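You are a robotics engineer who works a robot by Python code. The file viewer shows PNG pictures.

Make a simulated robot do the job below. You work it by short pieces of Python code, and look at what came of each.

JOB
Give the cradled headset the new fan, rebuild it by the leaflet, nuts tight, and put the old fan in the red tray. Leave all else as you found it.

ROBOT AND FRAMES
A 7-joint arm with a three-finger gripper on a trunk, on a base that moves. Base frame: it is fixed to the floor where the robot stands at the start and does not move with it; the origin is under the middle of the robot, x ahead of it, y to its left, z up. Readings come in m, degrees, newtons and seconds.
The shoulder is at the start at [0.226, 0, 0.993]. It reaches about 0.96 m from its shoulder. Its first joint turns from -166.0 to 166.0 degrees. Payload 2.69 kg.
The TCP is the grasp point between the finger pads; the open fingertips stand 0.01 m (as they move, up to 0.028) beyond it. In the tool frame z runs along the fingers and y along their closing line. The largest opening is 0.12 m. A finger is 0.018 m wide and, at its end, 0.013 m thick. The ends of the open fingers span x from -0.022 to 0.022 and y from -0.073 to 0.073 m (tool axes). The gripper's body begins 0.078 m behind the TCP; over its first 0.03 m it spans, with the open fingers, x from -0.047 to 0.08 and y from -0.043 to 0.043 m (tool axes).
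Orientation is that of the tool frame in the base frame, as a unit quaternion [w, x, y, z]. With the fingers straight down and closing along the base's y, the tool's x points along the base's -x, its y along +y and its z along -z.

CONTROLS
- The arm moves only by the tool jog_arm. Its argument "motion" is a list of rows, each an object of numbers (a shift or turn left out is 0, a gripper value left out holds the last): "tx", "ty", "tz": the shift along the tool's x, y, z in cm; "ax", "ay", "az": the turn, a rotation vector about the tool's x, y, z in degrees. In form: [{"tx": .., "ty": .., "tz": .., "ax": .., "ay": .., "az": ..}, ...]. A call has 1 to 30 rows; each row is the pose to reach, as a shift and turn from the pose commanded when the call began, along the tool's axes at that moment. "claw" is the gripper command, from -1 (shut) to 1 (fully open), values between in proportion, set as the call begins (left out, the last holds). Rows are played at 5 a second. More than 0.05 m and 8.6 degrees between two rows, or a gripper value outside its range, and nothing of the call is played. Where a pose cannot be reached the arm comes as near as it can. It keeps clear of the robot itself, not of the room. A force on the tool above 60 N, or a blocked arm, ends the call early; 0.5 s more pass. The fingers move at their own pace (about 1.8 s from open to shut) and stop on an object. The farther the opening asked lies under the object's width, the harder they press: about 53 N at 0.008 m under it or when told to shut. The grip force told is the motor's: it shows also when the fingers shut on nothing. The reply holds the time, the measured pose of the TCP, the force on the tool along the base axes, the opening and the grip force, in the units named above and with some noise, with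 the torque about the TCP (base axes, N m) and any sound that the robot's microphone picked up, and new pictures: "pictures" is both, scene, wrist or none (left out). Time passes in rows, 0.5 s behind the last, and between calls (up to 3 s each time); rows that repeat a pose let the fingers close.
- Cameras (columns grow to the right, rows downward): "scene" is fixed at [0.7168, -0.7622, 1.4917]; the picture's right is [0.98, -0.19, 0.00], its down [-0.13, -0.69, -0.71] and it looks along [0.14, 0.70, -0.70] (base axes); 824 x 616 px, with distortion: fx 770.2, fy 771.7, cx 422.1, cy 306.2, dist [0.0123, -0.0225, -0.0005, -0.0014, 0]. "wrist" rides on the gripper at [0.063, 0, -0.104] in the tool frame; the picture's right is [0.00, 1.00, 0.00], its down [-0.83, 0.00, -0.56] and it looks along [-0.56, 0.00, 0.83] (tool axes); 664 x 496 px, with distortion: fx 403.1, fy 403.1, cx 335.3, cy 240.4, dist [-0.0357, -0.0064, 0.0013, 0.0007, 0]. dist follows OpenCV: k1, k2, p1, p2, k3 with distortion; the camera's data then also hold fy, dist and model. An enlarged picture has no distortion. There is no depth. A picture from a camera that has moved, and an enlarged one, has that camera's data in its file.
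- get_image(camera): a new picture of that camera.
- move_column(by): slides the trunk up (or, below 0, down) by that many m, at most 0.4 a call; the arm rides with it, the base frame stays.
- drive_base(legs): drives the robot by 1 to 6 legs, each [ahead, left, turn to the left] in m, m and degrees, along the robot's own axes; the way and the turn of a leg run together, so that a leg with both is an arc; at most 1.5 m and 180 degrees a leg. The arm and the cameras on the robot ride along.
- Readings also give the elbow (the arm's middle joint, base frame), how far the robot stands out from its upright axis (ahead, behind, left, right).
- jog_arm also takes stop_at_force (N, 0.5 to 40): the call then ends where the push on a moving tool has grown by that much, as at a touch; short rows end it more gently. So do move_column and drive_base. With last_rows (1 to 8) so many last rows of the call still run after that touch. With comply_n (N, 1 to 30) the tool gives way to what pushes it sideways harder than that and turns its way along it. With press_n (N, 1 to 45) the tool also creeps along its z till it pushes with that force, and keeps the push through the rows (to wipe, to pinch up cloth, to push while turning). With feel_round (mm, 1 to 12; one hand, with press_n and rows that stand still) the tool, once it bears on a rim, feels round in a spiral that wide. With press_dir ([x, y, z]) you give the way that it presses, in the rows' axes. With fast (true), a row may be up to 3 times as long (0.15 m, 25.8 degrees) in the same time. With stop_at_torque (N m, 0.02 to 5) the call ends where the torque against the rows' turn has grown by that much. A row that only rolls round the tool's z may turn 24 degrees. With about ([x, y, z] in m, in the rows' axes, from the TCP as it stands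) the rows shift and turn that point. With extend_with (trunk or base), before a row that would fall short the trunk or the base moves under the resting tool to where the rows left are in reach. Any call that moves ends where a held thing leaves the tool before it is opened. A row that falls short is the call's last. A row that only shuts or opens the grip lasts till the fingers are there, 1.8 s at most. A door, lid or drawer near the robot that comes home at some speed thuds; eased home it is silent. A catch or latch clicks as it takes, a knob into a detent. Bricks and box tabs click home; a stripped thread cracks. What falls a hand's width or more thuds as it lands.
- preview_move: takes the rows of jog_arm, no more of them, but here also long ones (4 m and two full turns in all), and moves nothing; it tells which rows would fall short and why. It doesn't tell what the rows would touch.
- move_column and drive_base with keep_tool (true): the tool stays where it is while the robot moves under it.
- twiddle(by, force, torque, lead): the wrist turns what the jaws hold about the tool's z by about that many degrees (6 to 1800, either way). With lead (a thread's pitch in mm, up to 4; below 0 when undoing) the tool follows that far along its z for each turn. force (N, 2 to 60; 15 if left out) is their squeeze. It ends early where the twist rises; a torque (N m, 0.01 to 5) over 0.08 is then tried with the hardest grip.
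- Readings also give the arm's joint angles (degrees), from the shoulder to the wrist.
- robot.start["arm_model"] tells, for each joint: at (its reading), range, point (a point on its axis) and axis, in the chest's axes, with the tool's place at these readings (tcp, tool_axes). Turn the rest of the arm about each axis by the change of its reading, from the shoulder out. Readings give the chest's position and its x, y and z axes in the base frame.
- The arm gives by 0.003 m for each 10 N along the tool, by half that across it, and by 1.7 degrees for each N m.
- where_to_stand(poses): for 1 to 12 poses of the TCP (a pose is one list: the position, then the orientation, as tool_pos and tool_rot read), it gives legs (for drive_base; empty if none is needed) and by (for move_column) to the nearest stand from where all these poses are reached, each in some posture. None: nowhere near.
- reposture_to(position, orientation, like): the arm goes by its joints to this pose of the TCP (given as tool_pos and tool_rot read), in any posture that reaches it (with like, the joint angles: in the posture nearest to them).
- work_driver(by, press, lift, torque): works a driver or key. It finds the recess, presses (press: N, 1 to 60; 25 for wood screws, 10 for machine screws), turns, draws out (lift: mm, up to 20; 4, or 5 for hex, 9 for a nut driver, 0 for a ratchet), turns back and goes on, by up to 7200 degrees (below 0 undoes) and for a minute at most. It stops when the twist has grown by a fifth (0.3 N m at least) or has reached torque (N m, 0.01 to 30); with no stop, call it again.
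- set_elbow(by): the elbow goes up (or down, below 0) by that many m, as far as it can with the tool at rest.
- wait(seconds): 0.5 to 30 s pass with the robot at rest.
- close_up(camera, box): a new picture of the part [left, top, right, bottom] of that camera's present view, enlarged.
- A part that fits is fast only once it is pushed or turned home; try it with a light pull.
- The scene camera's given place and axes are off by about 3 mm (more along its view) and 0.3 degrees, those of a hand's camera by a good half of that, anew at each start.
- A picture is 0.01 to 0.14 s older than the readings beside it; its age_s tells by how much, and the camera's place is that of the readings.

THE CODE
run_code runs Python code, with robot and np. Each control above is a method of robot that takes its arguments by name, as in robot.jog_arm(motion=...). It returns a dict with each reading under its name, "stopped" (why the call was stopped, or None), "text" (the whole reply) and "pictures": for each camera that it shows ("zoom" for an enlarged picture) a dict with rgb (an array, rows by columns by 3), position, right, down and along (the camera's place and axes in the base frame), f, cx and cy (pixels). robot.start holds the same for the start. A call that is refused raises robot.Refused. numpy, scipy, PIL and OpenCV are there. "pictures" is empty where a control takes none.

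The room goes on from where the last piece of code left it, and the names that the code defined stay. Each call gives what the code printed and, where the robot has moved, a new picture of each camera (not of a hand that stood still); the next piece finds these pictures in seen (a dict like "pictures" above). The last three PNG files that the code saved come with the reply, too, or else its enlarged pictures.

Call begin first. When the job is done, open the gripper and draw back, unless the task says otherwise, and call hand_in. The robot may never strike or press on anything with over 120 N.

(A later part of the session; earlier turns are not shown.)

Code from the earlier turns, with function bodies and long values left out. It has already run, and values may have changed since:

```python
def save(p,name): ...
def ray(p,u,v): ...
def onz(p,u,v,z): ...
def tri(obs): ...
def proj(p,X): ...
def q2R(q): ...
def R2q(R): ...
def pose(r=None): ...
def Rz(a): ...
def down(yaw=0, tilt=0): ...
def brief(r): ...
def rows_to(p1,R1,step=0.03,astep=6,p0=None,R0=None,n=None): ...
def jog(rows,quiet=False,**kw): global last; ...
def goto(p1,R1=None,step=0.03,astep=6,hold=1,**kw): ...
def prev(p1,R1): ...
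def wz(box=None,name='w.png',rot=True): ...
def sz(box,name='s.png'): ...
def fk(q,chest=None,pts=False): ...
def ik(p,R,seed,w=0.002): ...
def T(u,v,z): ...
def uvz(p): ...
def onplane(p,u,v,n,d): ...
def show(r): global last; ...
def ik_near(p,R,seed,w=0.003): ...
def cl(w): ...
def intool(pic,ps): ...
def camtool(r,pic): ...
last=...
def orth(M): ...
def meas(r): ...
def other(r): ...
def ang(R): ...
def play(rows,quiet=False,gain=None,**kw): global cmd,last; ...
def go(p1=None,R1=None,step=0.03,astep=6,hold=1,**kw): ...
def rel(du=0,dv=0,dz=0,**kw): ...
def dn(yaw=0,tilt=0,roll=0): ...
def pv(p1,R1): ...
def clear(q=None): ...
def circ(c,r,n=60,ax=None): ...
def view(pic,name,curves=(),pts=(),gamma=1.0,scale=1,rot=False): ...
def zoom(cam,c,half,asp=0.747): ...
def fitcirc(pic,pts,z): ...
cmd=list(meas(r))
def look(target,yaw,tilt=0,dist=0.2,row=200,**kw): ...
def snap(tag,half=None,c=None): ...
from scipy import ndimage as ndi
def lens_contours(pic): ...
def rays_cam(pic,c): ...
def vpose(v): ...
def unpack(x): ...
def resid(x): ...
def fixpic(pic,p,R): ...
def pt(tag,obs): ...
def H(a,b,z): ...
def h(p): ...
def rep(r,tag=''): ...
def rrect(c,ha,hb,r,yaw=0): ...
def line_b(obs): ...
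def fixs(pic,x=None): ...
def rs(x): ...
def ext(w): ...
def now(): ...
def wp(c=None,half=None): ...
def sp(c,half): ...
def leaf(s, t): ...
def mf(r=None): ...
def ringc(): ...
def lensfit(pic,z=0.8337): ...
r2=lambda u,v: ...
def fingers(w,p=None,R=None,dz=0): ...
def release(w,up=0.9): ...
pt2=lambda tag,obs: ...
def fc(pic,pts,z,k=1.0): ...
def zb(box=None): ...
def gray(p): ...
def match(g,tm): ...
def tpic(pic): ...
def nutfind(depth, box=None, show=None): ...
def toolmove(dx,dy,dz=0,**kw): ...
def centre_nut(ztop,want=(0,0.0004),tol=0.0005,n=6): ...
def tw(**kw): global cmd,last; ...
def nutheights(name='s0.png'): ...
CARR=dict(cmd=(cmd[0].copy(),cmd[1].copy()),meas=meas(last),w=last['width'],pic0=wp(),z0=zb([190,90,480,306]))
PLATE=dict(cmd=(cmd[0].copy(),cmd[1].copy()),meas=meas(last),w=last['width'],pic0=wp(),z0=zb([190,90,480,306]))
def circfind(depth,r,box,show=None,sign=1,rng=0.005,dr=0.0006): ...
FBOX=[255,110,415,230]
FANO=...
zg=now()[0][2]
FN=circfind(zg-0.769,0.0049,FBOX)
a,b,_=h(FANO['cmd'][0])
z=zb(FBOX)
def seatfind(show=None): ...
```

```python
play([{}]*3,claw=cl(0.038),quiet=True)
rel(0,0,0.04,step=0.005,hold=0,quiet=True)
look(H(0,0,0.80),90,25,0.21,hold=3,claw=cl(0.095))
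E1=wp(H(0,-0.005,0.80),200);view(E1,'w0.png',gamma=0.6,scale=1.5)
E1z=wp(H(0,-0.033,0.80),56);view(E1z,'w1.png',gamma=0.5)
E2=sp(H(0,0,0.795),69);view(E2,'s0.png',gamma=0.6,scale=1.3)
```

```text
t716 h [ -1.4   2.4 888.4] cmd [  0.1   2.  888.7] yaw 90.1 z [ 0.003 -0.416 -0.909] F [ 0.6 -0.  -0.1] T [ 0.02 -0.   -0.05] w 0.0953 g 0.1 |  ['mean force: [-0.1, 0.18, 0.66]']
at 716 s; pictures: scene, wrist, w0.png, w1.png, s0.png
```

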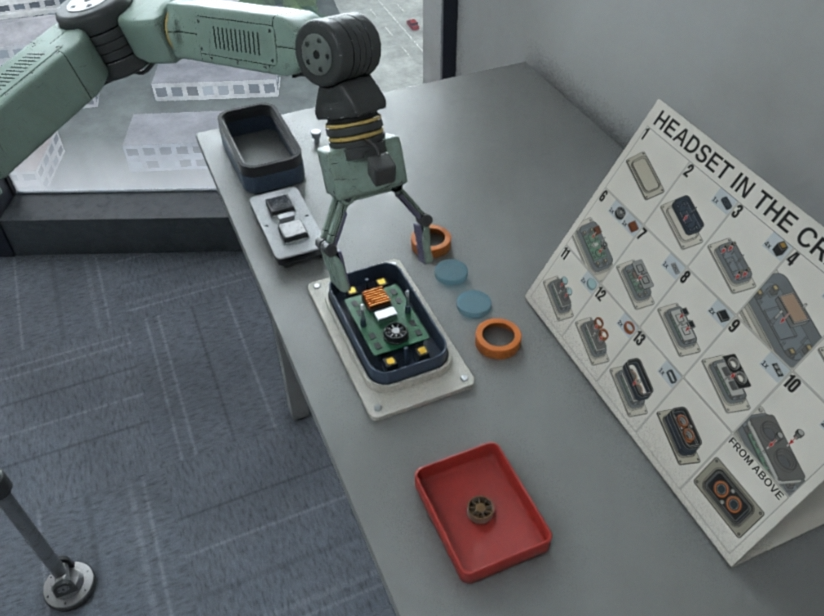

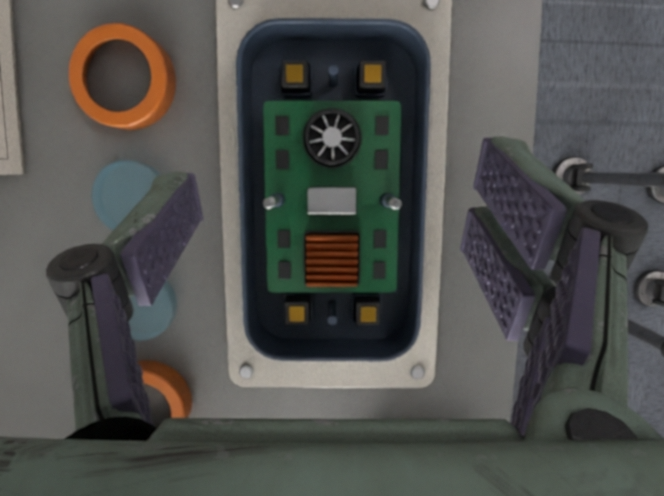

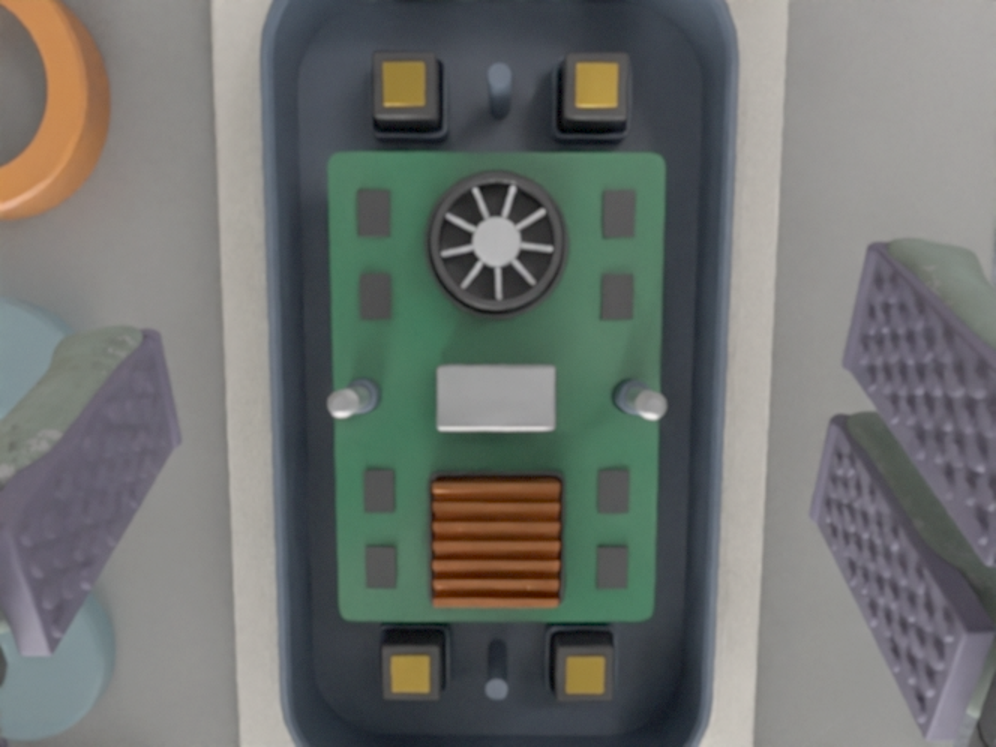

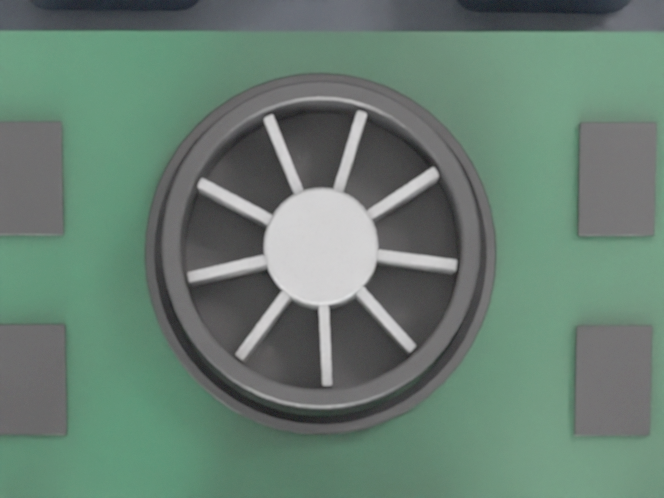

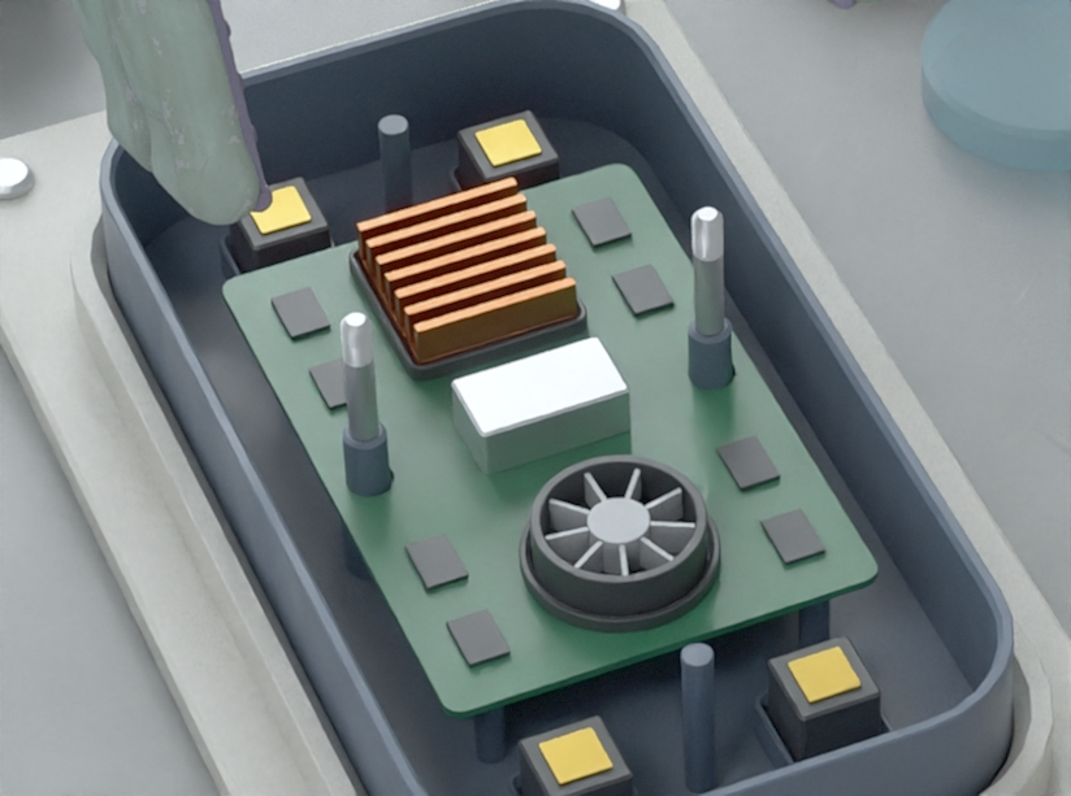

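```python
PBOX=[190,90,480,306]
def holes(z,guess,depth,r=0.003,sign=-1,rng=0.003):
    z=tpic(z);g=np.log(ndi.gaussian_filter(gray(z),0.8)+10);t=np.linspace(0,2*np.pi,36,endpoint=False);out=[]
    for gx,gy in guess:
        def C(x,y,rr): return np.c_[x+rr*np.cos(t),y+rr*np.sin(t),np.full(len(t),depth)]
        def score(x,y):
            a,b=[ndi.map_coordinates(g,proj(z,C(x,y,rr))[:,::-1].T,order=1,mode='nearest') for rr in (r-0.0004,r+0.0004)]
            return np.mean(np.sqrt(np.abs(a-b))*np.sign((a-b)*sign))
        best=max((score(x,y),x,y) for x in gx+np.arange(-rng,rng+1e-4,0.0003) for y in gy+np.arange(-rng,rng+1e-4,0.0003))
        best=max((score(x,y),x,y) for x in best[1]+np.arange(-0.0003,0.00031,0.0001) for y in best[2]+np.arange(-0.0003,0.00031,0.0001))
        out.append(best[1:])
    return np.array(out)
G=[(0,-0.03),(0,0.03)]
HP0=holes(PLATE['z25'],G,0.0187);print('ref holes',HP0*1000)
p,R=PLATE['put'];a,b,zz=h(p)
go(H(a,b,0.87),dn(90),hold=1,claw=cl(0.088),quiet=True)
go(H(a,b,0.825),dn(90),hold=2,step=0.01,quiet=True)
go(H(a,b,0.8055),dn(90),hold=3,step=0.003,stop_at_force=2.5)
for i in range(4):
    hp=holes(zb(PBOX),G,0.0187);e=(hp-HP0).mean(0);print((hp*1000).round(1).tolist(),e*1000)
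    if np.linalg.norm(e)<0.0007: break
    toolmove(*(e*0.85),quiet=True)
play([{}]*6,claw=cl(0.0695))
z=zb(PBOX);hp=holes(z,G,0.0187);print(hp*1000)
view(z,'w0.png',gamma=0.6,scale=1.5)
view(sp(H(-0.055,0.245,0.785),80),'s0.png',gamma=0.8)
```

```text
ref holes [[  1.  -29.4]
 [  1.1  29.7]]
 t722 h [-58.5 242.9 804.9] cmd [-57.3 243.7 805.4] yaw 90.0 z [ 0.003 -0.    -1.   ] F [-0.  -0.1  0.1] T [-0.02  0.02 -0.05] w 0.0879 g 0.1 |  ['mean force: [-0.18, 0.34, 0.15]']
[[-0.1, -30.8], [-0.4, 28.6]] [-1.3  -1.25]
[[1.1, -30.2], [0.9, 29.3]] [-0.05 -0.6 ]
 t725 h [-58.5 244.2 804.8] cmd [-56.7 244.7 805.3] yaw 90.0 z [ 0.002 -0.001 -1.   ] F [-0.5 -0.2  1.2] T [ 0.02 -0.01  0.01] w 0.0741 g 24.9 |  ['mean force: [0.15, 0.12, 0.17]']
[[  1.2 -29.5]
 [  1.2  29.9]]
at 725 s; pictures: scene, wrist, w0.png, s0.png
```

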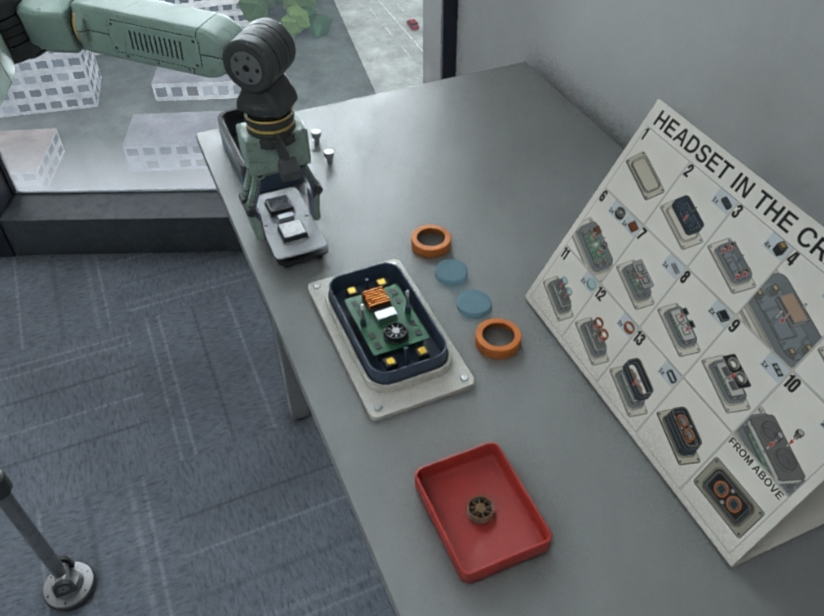

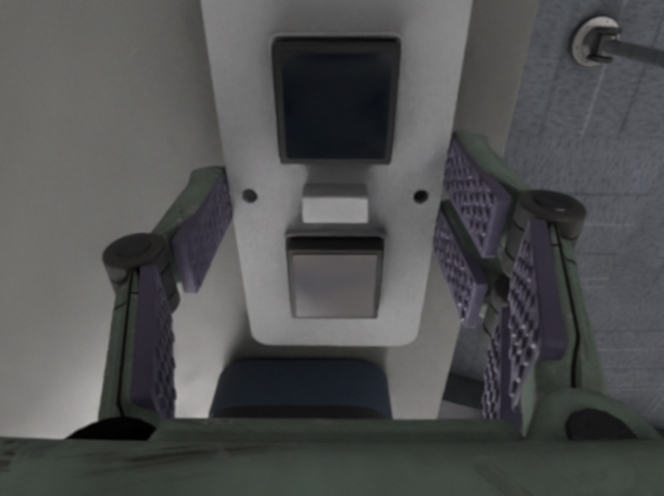

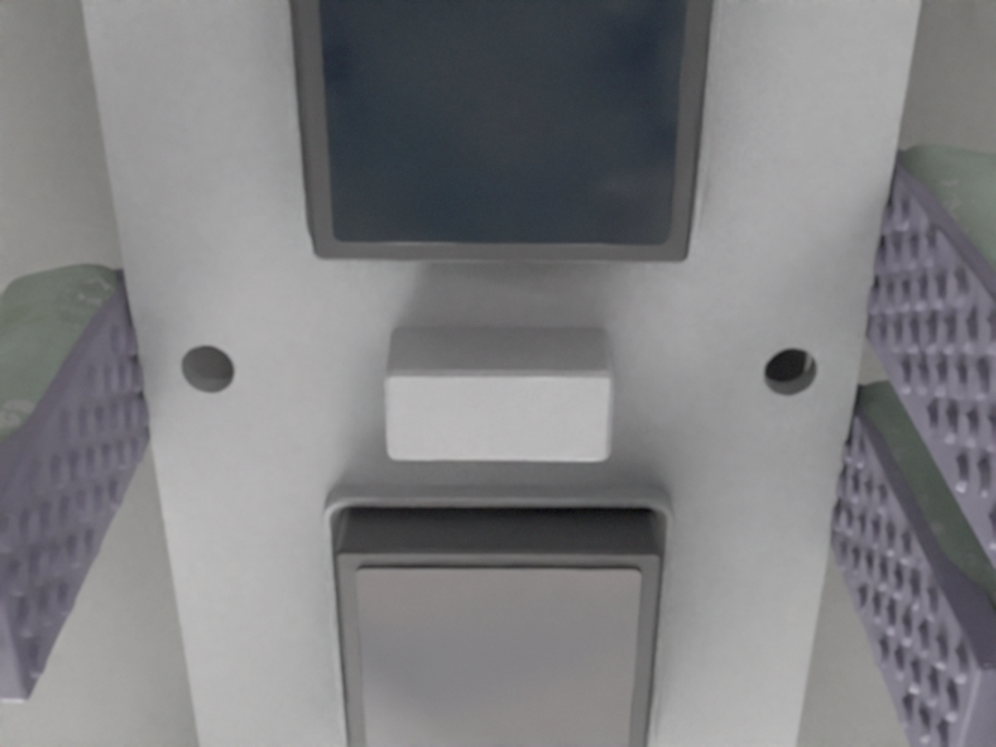

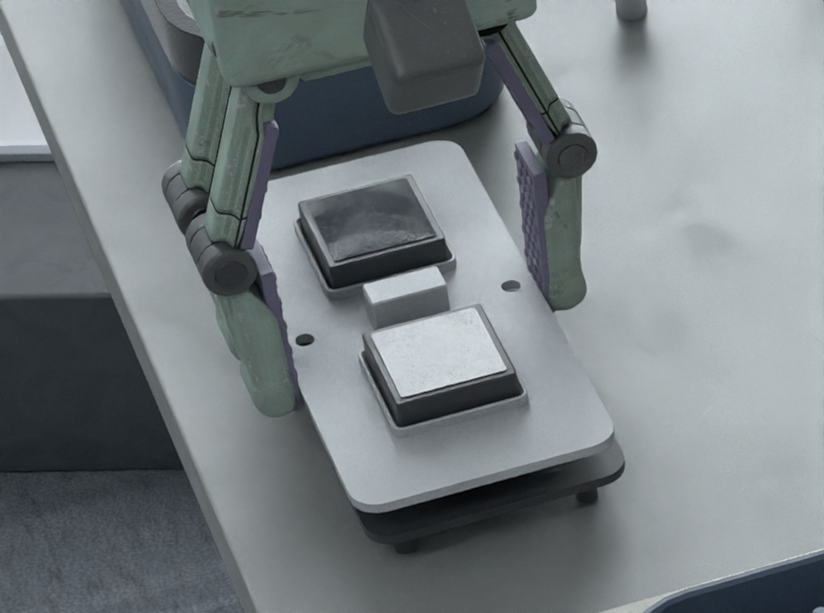

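```python
rel(0,0,0.012,step=0.003,hold=0,quiet=True)
rel(0,0,0.05,step=0.008,hold=0,quiet=True)
go(H(-0.0003,-0.0003,0.868),dn(90),step=0.012,hold=2)
go(H(-0.0003,-0.0003,0.850),dn(90),step=0.002,hold=3,stop_at_force=2)
ST=[onz(E2,(707+.5)/1.3-.5,(214+.5)/1.3-.5,0.8258),onz(E2,(356+.5)/1.3-.5,(319+.5)/1.3-.5,0.8258)]
print([h(s)*1000 for s in ST])
def overstuds(depth,name='s0.png'):
    s=sp(H(0,0,0.82),69);zt_=now()[0][2]-depth
    view(s,name,gamma=0.7,scale=1.5,curves=[circ(x*[1,1,0]+[0,0,zt_],0.003) for x in ST])
    return s
s=overstuds(0.0182)
z=zb(PBOX);view(z,'w0.png',gamma=0.6,scale=1.5,curves=[circ(x*[1,1,0]+[0,0,now()[0][2]-0.0182],0.003) for x in ST])
```

```text
t733 h [ -0.9   1.2 867.6] cmd [ -0.4  -0.  867.9] yaw 90.1 z [ 0.003 -0.    -1.   ] F [-0.1 -0.3 -0.2] T [ 0.04  0.03 -0.03] w 0.0741 g 24.5 |  ['mean force: [0.09, -0.53, -0.85]']
 t735 h [ -0.1  -0.2 850.2] cmd [ -0.3  -0.3 850. ] yaw 90.0 z [ 0.002  0.    -1.   ] F [-0.1  0.5 -0.9] T [-0.03 -0.01  0.02] w 0.0741 g 24.5 |  ['mean force: [0.05, 0.2, -1.05]']
[array([ 29.0171,  -1.6984, 825.8   ]), array([-30.1753,  -1.6272, 825.8   ])]
at 735 s; pictures: scene, wrist, s0.png, w0.png
```

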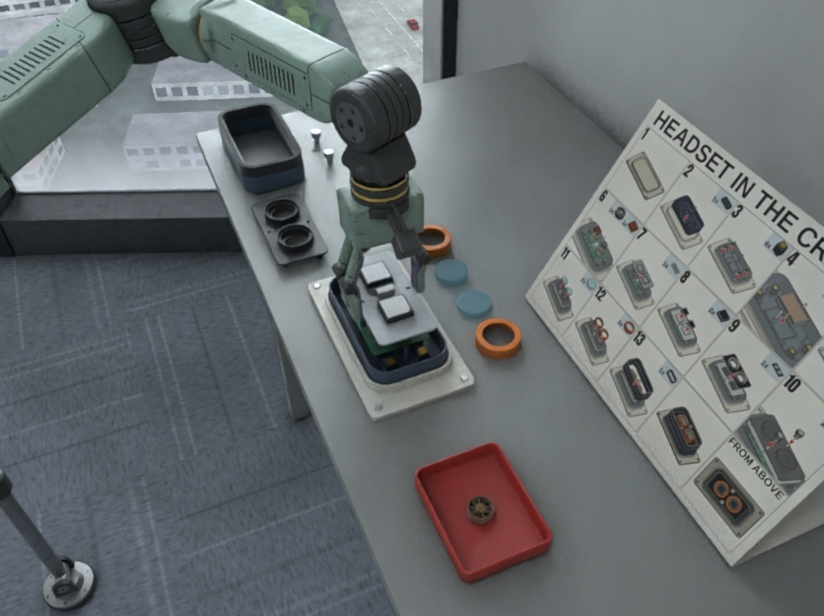

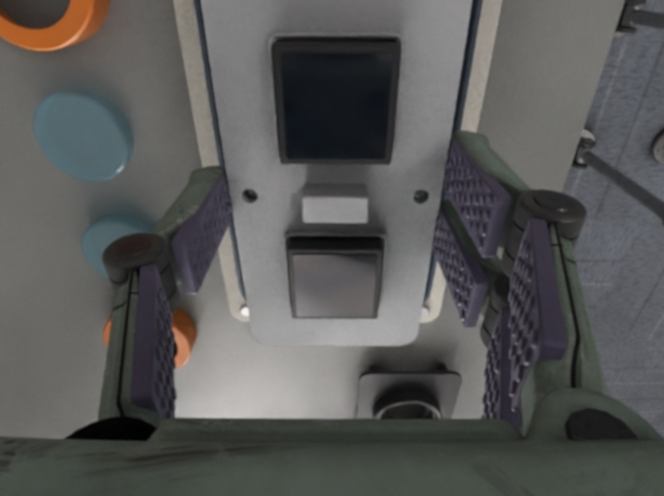

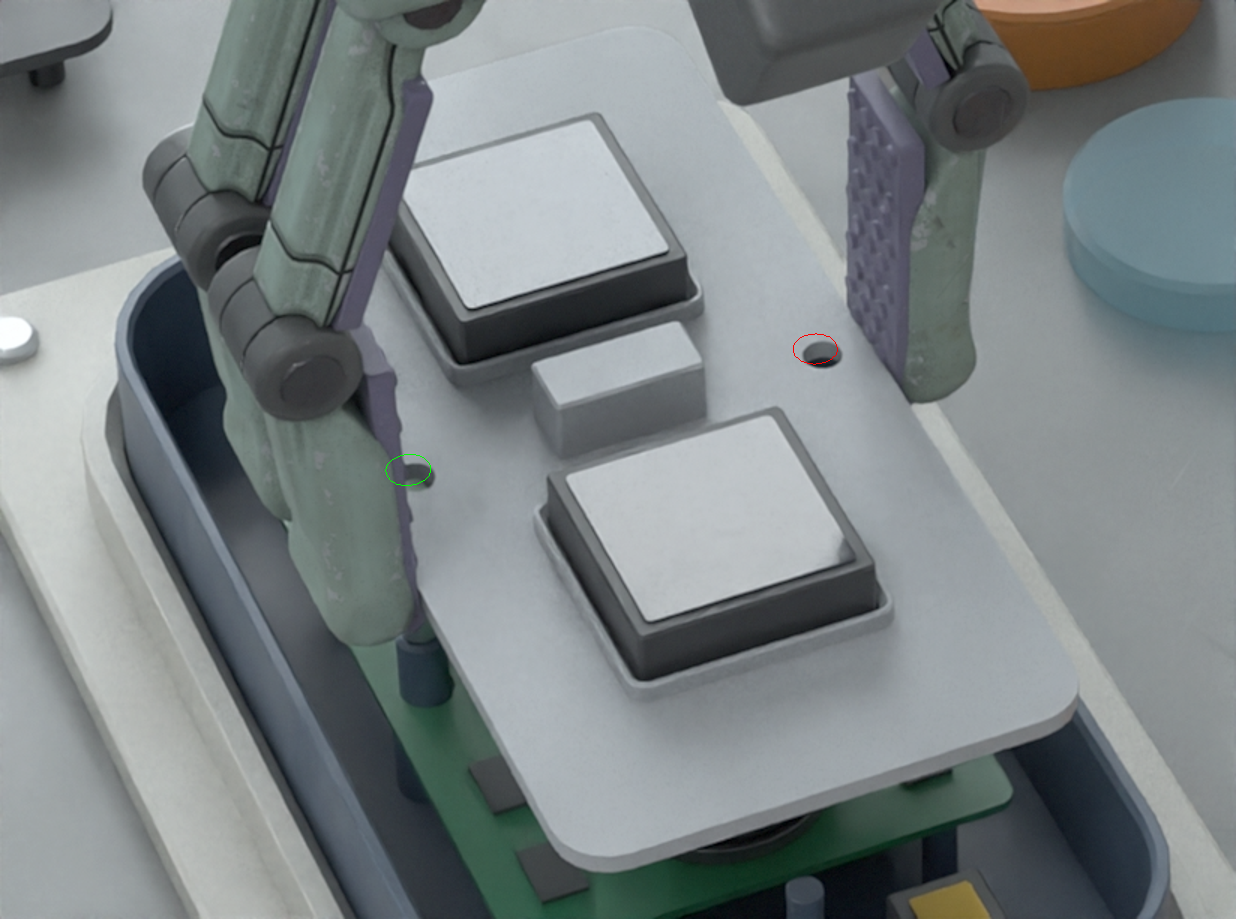

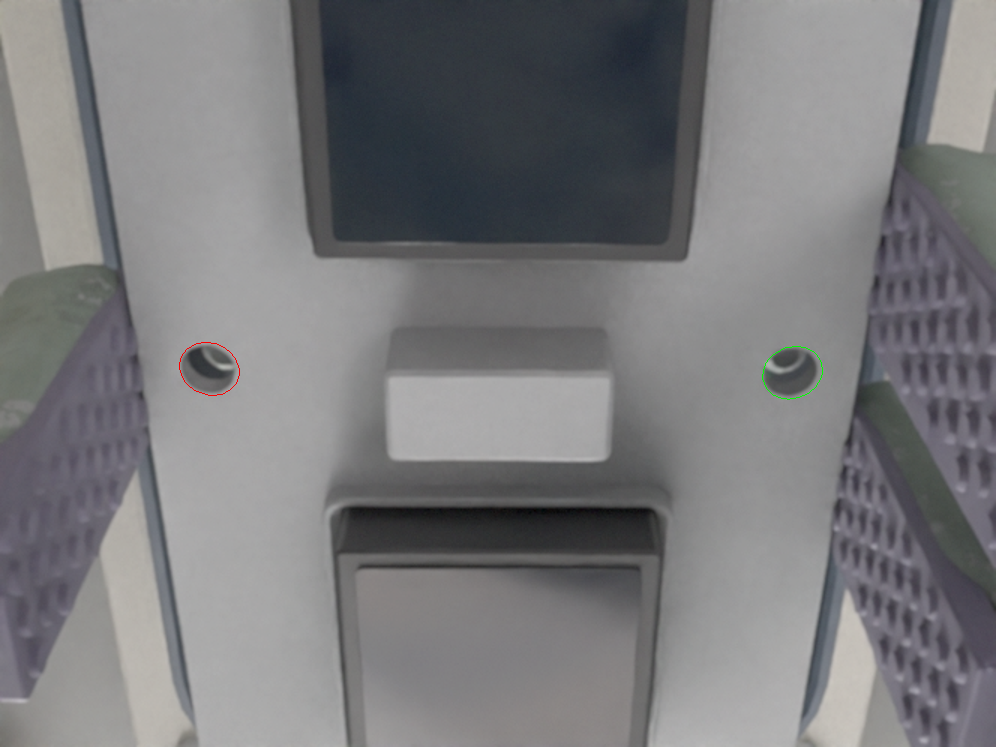

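```python
rel(-0.0003,0.0003,-0.008,step=0.0007,stop_at_force=2.5,hold=2)
view(zb(PBOX),'w0.png',gamma=0.6,scale=1.2)
if not last['stopped']:
    rel(0,0,-0.014,step=0.001,stop_at_force=3,hold=2)
    if not last['stopped']:
        rel(0,0,-0.008,step=0.0006,stop_at_force=3,hold=0)
view(sp(H(0,0,0.805),69),'s0.png',gamma=0.6,scale=1.2)
```

```text
t737 h [ -0.4  -0.  845.6] cmd [ -0.4  -0.  845.6] yaw 90.0 z [ 0.002 -0.    -1.   ] F [ 0.5  1.3 -0.2] T [ 0.02 -0.   -0.07] w 0.0741 g 24.6 | stopped in row 7: the force on the tool changed by as much as was aske []
at 737 s; pictures: scene, wrist, w0.png, s0.png
```

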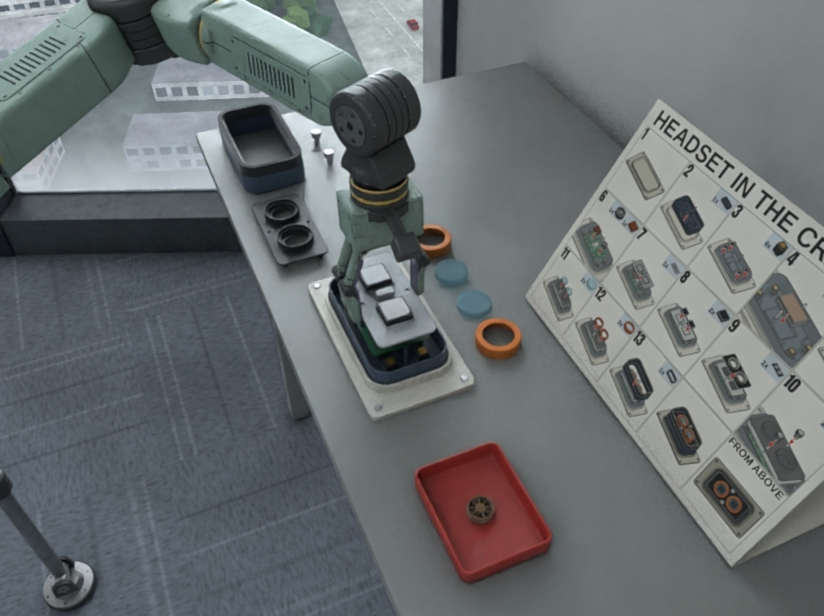

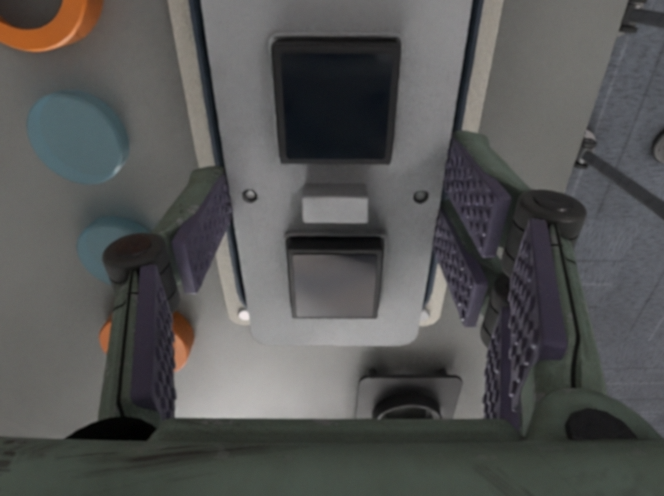

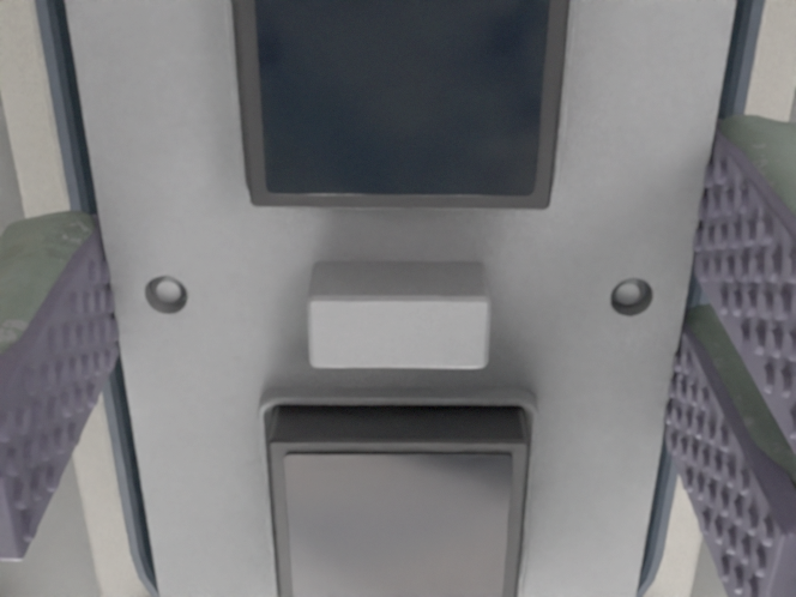

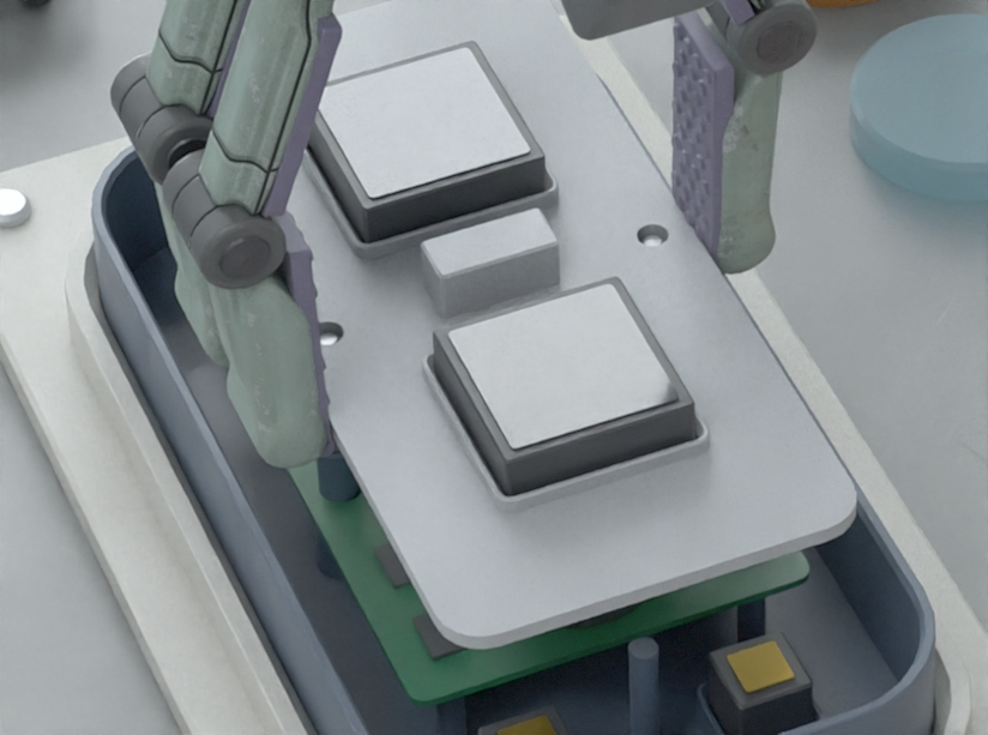

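```python
rel(0,0.0006,0,hold=2)
rel(0,0,-0.006,step=0.0007,stop_at_force=3.5,hold=3)
view(zb(PBOX),'w0.png',gamma=0.6,scale=1.2)
if not last['stopped']:
    f=mf();rel(f[0]*0.0003,f[1]*0.0003,-0.012,step=0.001,stop_at_force=3.5,hold=3)
    if not last['stopped']:
        rel(0,0,-0.008,step=0.0006,stop_at_force=3,hold=0)
view(sp(H(0,0,0.805),69),'s0.png',gamma=0.6,scale=1.2)
```

```text
t738 h [ -0.3  -0.  845.8] cmd [ -0.4   0.6 845.6] yaw 89.9 z [ 0.003  0.    -1.   ] F [-0.2  1.5 -1.4] T [ 0.01 -0.03 -0.05] w 0.0741 g 24.0 |  ['mean force: [-0.76, 1.19, -1.47]']
 t740 h [ -1.2  -0.8 840.9] cmd [ -0.4   0.6 839.6] yaw 90.1 z [ 0.001  0.001 -1.   ] F [ 0.3  2.1 -0.6] T [ 0.01  0.02 -0.03] w 0.0741 g 24.5 |  ['mean force: [-0.37, 2.79, -0.36]']
 t744 h [  0.5   1.  828.6] cmd [ -0.3   1.4 827.6] yaw 90.1 z [ 0.002 -0.001 -1.   ] F [-0.5 -0.2 -1. ] T [0. 0. 0.] w 0.0741 g 25.0 |  ['mean force: [-0.02, -0.11, -1.19]']
 t747 h [ -0.1   0.6 822. ] cmd [ -0.1   0.6 822. ] yaw 90.1 z [ 0.002 -0.001 -1.   ] F [-0.2  0.5  0.7] T [ 0.01 -0.    0.02] w 0.0741 g 24.6 | stopped in row 14: the force on the tool changed by as much as was ask []
at 747 s; pictures: scene, wrist, w0.png, s0.png
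```

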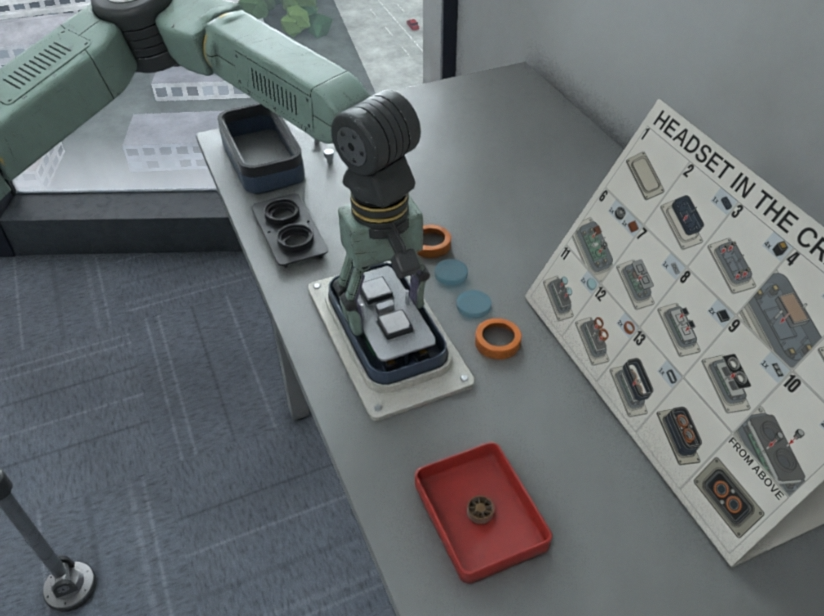

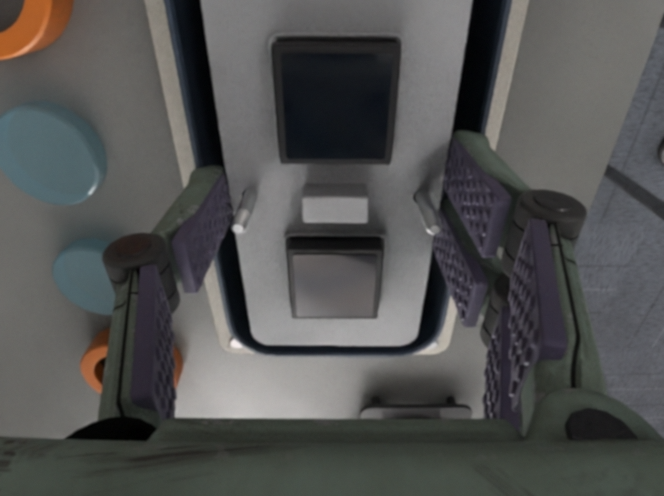

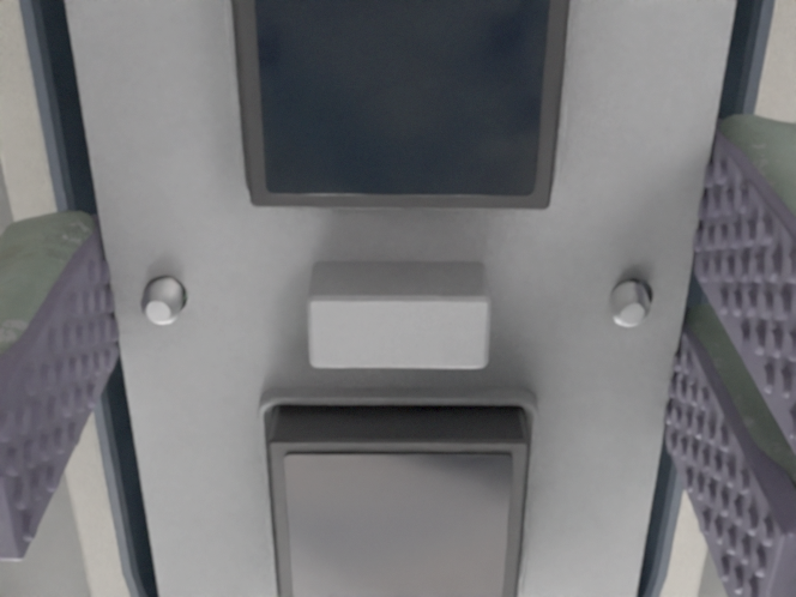

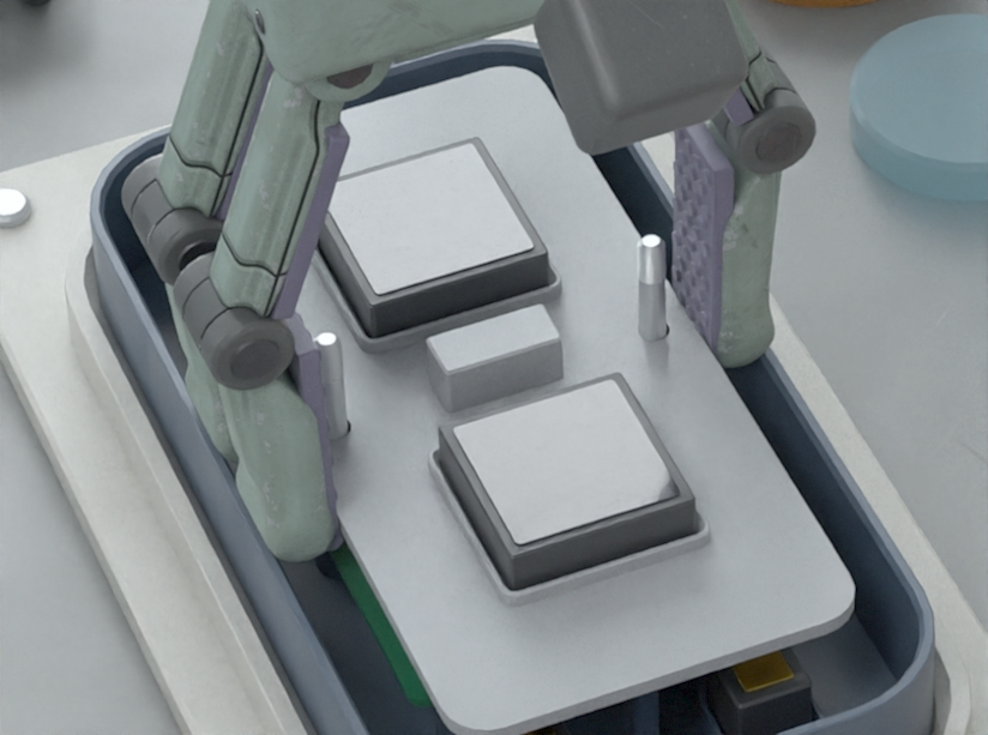

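```python
play([{}]*3,claw=cl(0.079))
rel(0,0,0.008,step=0.002,hold=0)
rel(0,0,0.05,step=0.01,hold=0,quiet=True)
look(H(0,0,0.81),90,25,0.21,hold=3,claw=cl(0.095))
C3=wp(H(0,0,0.81),190);view(C3,'w0.png',gamma=0.6,scale=1.5)
E3=sp(H(0,0,0.80),75);view(E3,'s1.png',gamma=0.6,scale=1.3)
```

```text
t748 h [ -0.1   0.5 822. ] cmd [ -0.1   0.5 822. ] yaw 90.1 z [ 0.002 -0.001 -1.   ] F [ 0.6 -0.   0.6] T [ 0.02 -0.    0.05] w 0.0792 g 0.1 |  ['mean force: [0.22, 0.21, 0.08]']
 t750 h [ -0.7   0.3 829.6] cmd [ -0.1   0.5 830. ] yaw 90.1 z [ 0.002 -0.002 -1.   ] F [-0.7  0.9  0.5] T [-0.03  0.02  0.01] w 0.0792 g 0.1 |  []
 t753 h [  1.1   2.5 899. ] cmd [  0.6   2.1 898.9] yaw 90.1 z [-0.005 -0.422 -0.906] F [-0.3  0.2 -0.2] T [-0.03 -0.07  0.02] w 0.0953 g 0.1 |  ['mean force: [-0.02, -0.23, -0.05]']
at 753 s; pictures: scene, wrist, w0.png, s1.png
```

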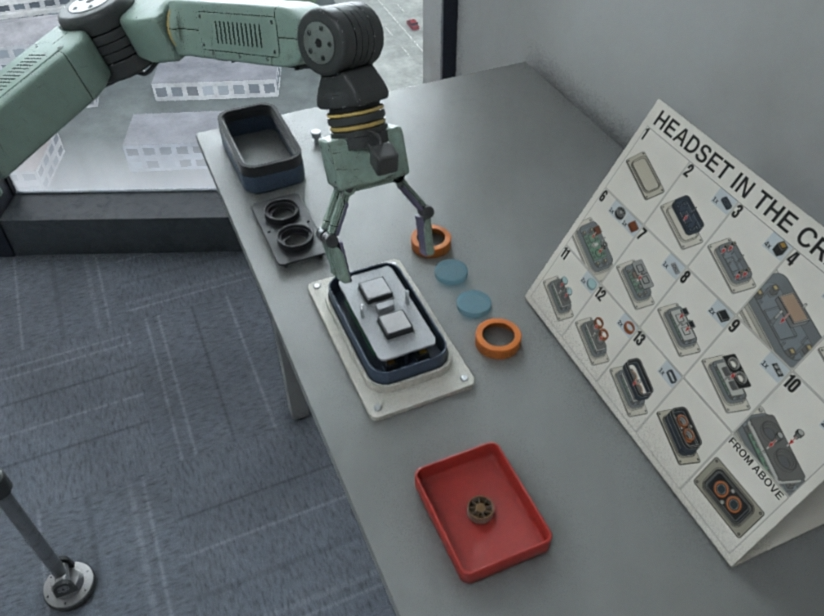

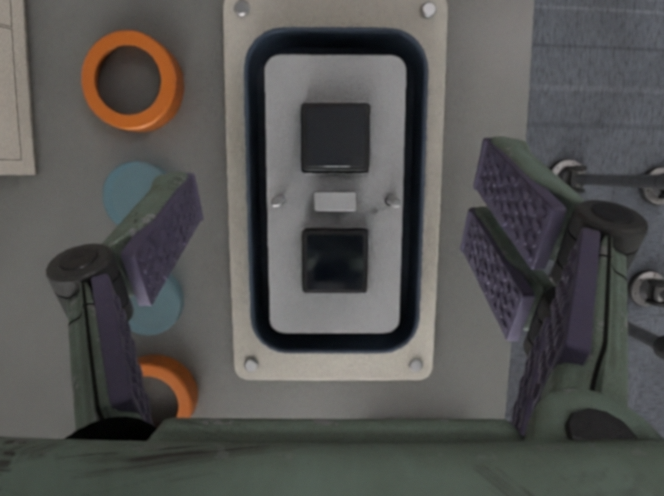

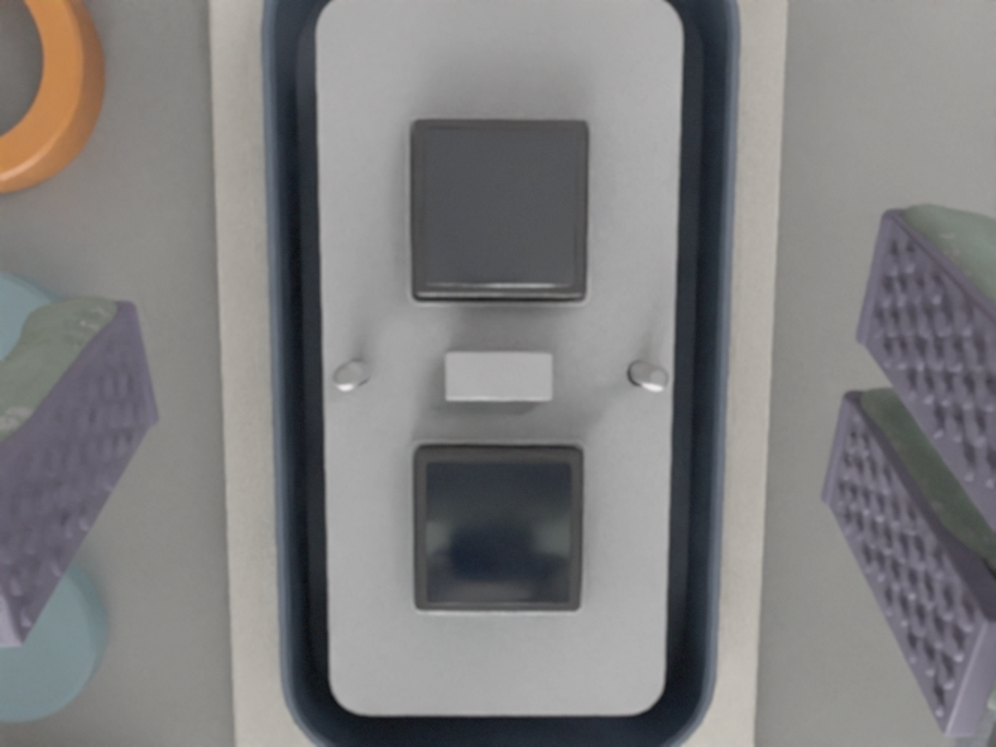

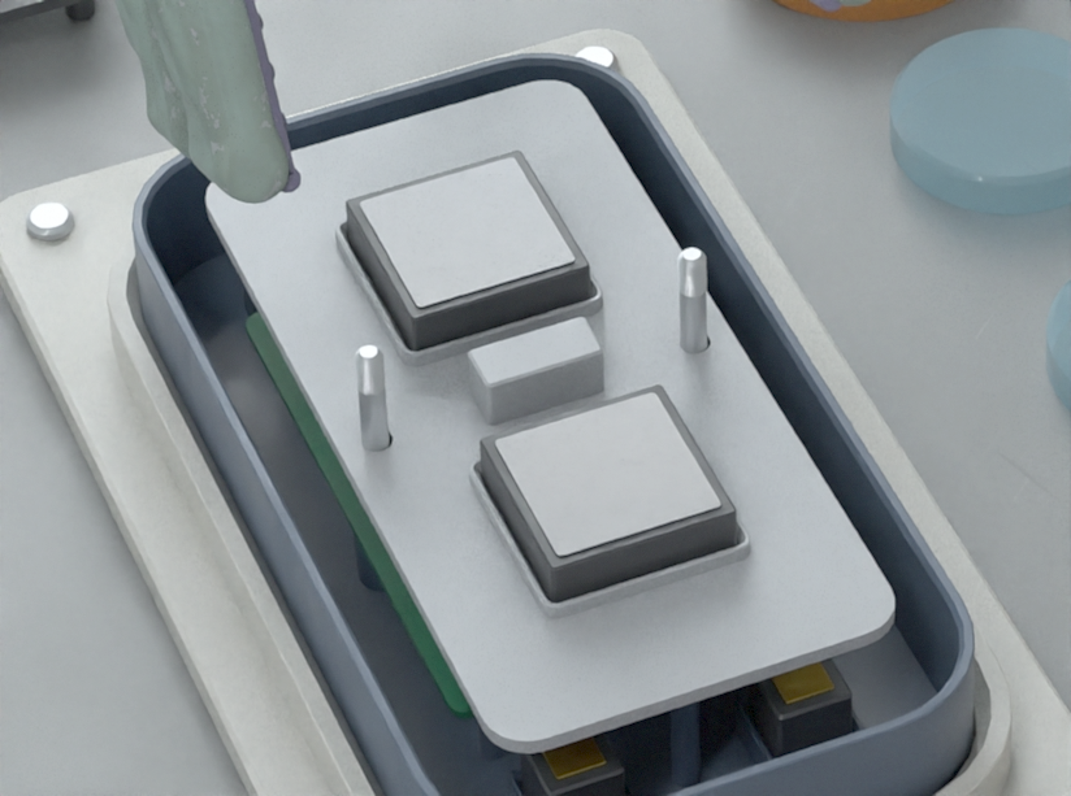

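```python
HC0=holes(CARR['z12'],G,0.0156);print('ref holes',HC0*1000)
p,R=CARR['put'];a,b,zz=h(p)
go(H(a,b,0.87),dn(90),hold=1,claw=cl(0.09),quiet=True)
go(H(a,b,0.815),dn(90),hold=2,step=0.01,quiet=True)
go(H(a,b,0.790),dn(90),hold=3,step=0.003,stop_at_force=2.5)
for i in range(4):
    hp=holes(zb(PBOX),G,0.0156);e=(hp-HC0).mean(0);print((hp*1000).round(1).tolist(),e*1000)
    if np.linalg.norm(e)<0.0007: break
    toolmove(*(e*0.85),quiet=True)
play([{}]*6,claw=cl(0.0702))
hp=holes(zb(PBOX),G,0.0156);print(hp*1000)
rel(0,0,0.012,step=0.003,hold=0,quiet=True)
rel(0,0,0.07,step=0.012,hold=0,quiet=True)
b0=-0.0006+hp[:,0].mean();print(b0)
go(H(-0.0003,b0,0.872),dn(90),step=0.015,hold=2)
go(H(-0.0003,b0,0.847),dn(90),step=0.002,hold=3,stop_at_force=2)
s=overstuds(0.0156)
z=zb(PBOX);view(z,'w0.png',gamma=0.5,scale=1.5)
```

```text
ref holes [[  1.8 -29.1]
 [  2.1  29.1]]
 t760 h [-56.4 245.3 790.8] cmd [-55.9 245.1 790.2] yaw 90.1 z [ 0.001  0.001 -1.   ] F [0.  0.2 0.2] T [ 0.02 -0.    0.01] w 0.0902 g 0.1 |  ['mean force: [-0.05, 0.05, -0.2]']
[[2.1, -29.9], [2.2, 28.2]] [ 0.2  -0.85]
[[2.3, -29.9], [2.3, 28.2]] [ 0.35 -0.85]
[[1.1, -29.4], [1.0, 28.8]] [-0.9 -0.3]
[[2.3, -28.8], [2.3, 29.3]] [0.35 0.25]
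 t764 h [-55.7 244.9 790.6] cmd [-54.5 245.3 790.2] yaw 90.2 z [-0.     0.001 -1.   ] F [0.3 0.5 0.3] T [-0.02  0.    0.  ] w 0.0741 g 19.8 |  ['mean force: [0.0, 0.09, -0.03]']
[[  2.3 -29. ]
 [  2.2  29.2]]
0.0016499999999999987
 t771 h [ -0.4   2.  871.7] cmd [ -0.3   1.7 871.9] yaw 90.1 z [-0.     0.002 -1.   ] F [ 0.7  0.4 -1.3] T [-0.02  0.03 -0.04] w 0.0741 g 20.7 |  ['mean force: [0.46, -0.73, -0.3]']
 t775 h [ -0.3   1.9 847.4] cmd [ -0.3   1.7 847.1] yaw 90.1 z [-0.001  0.    -1.   ] F [-0.2  0.   0. ] T [-0.    0.04  0.  ] w 0.0741 g 20.3 |  ['mean force: [0.1, 0.02, -0.35]']
at 775 s; pictures: scene, wrist, s0.png, w0.png
```

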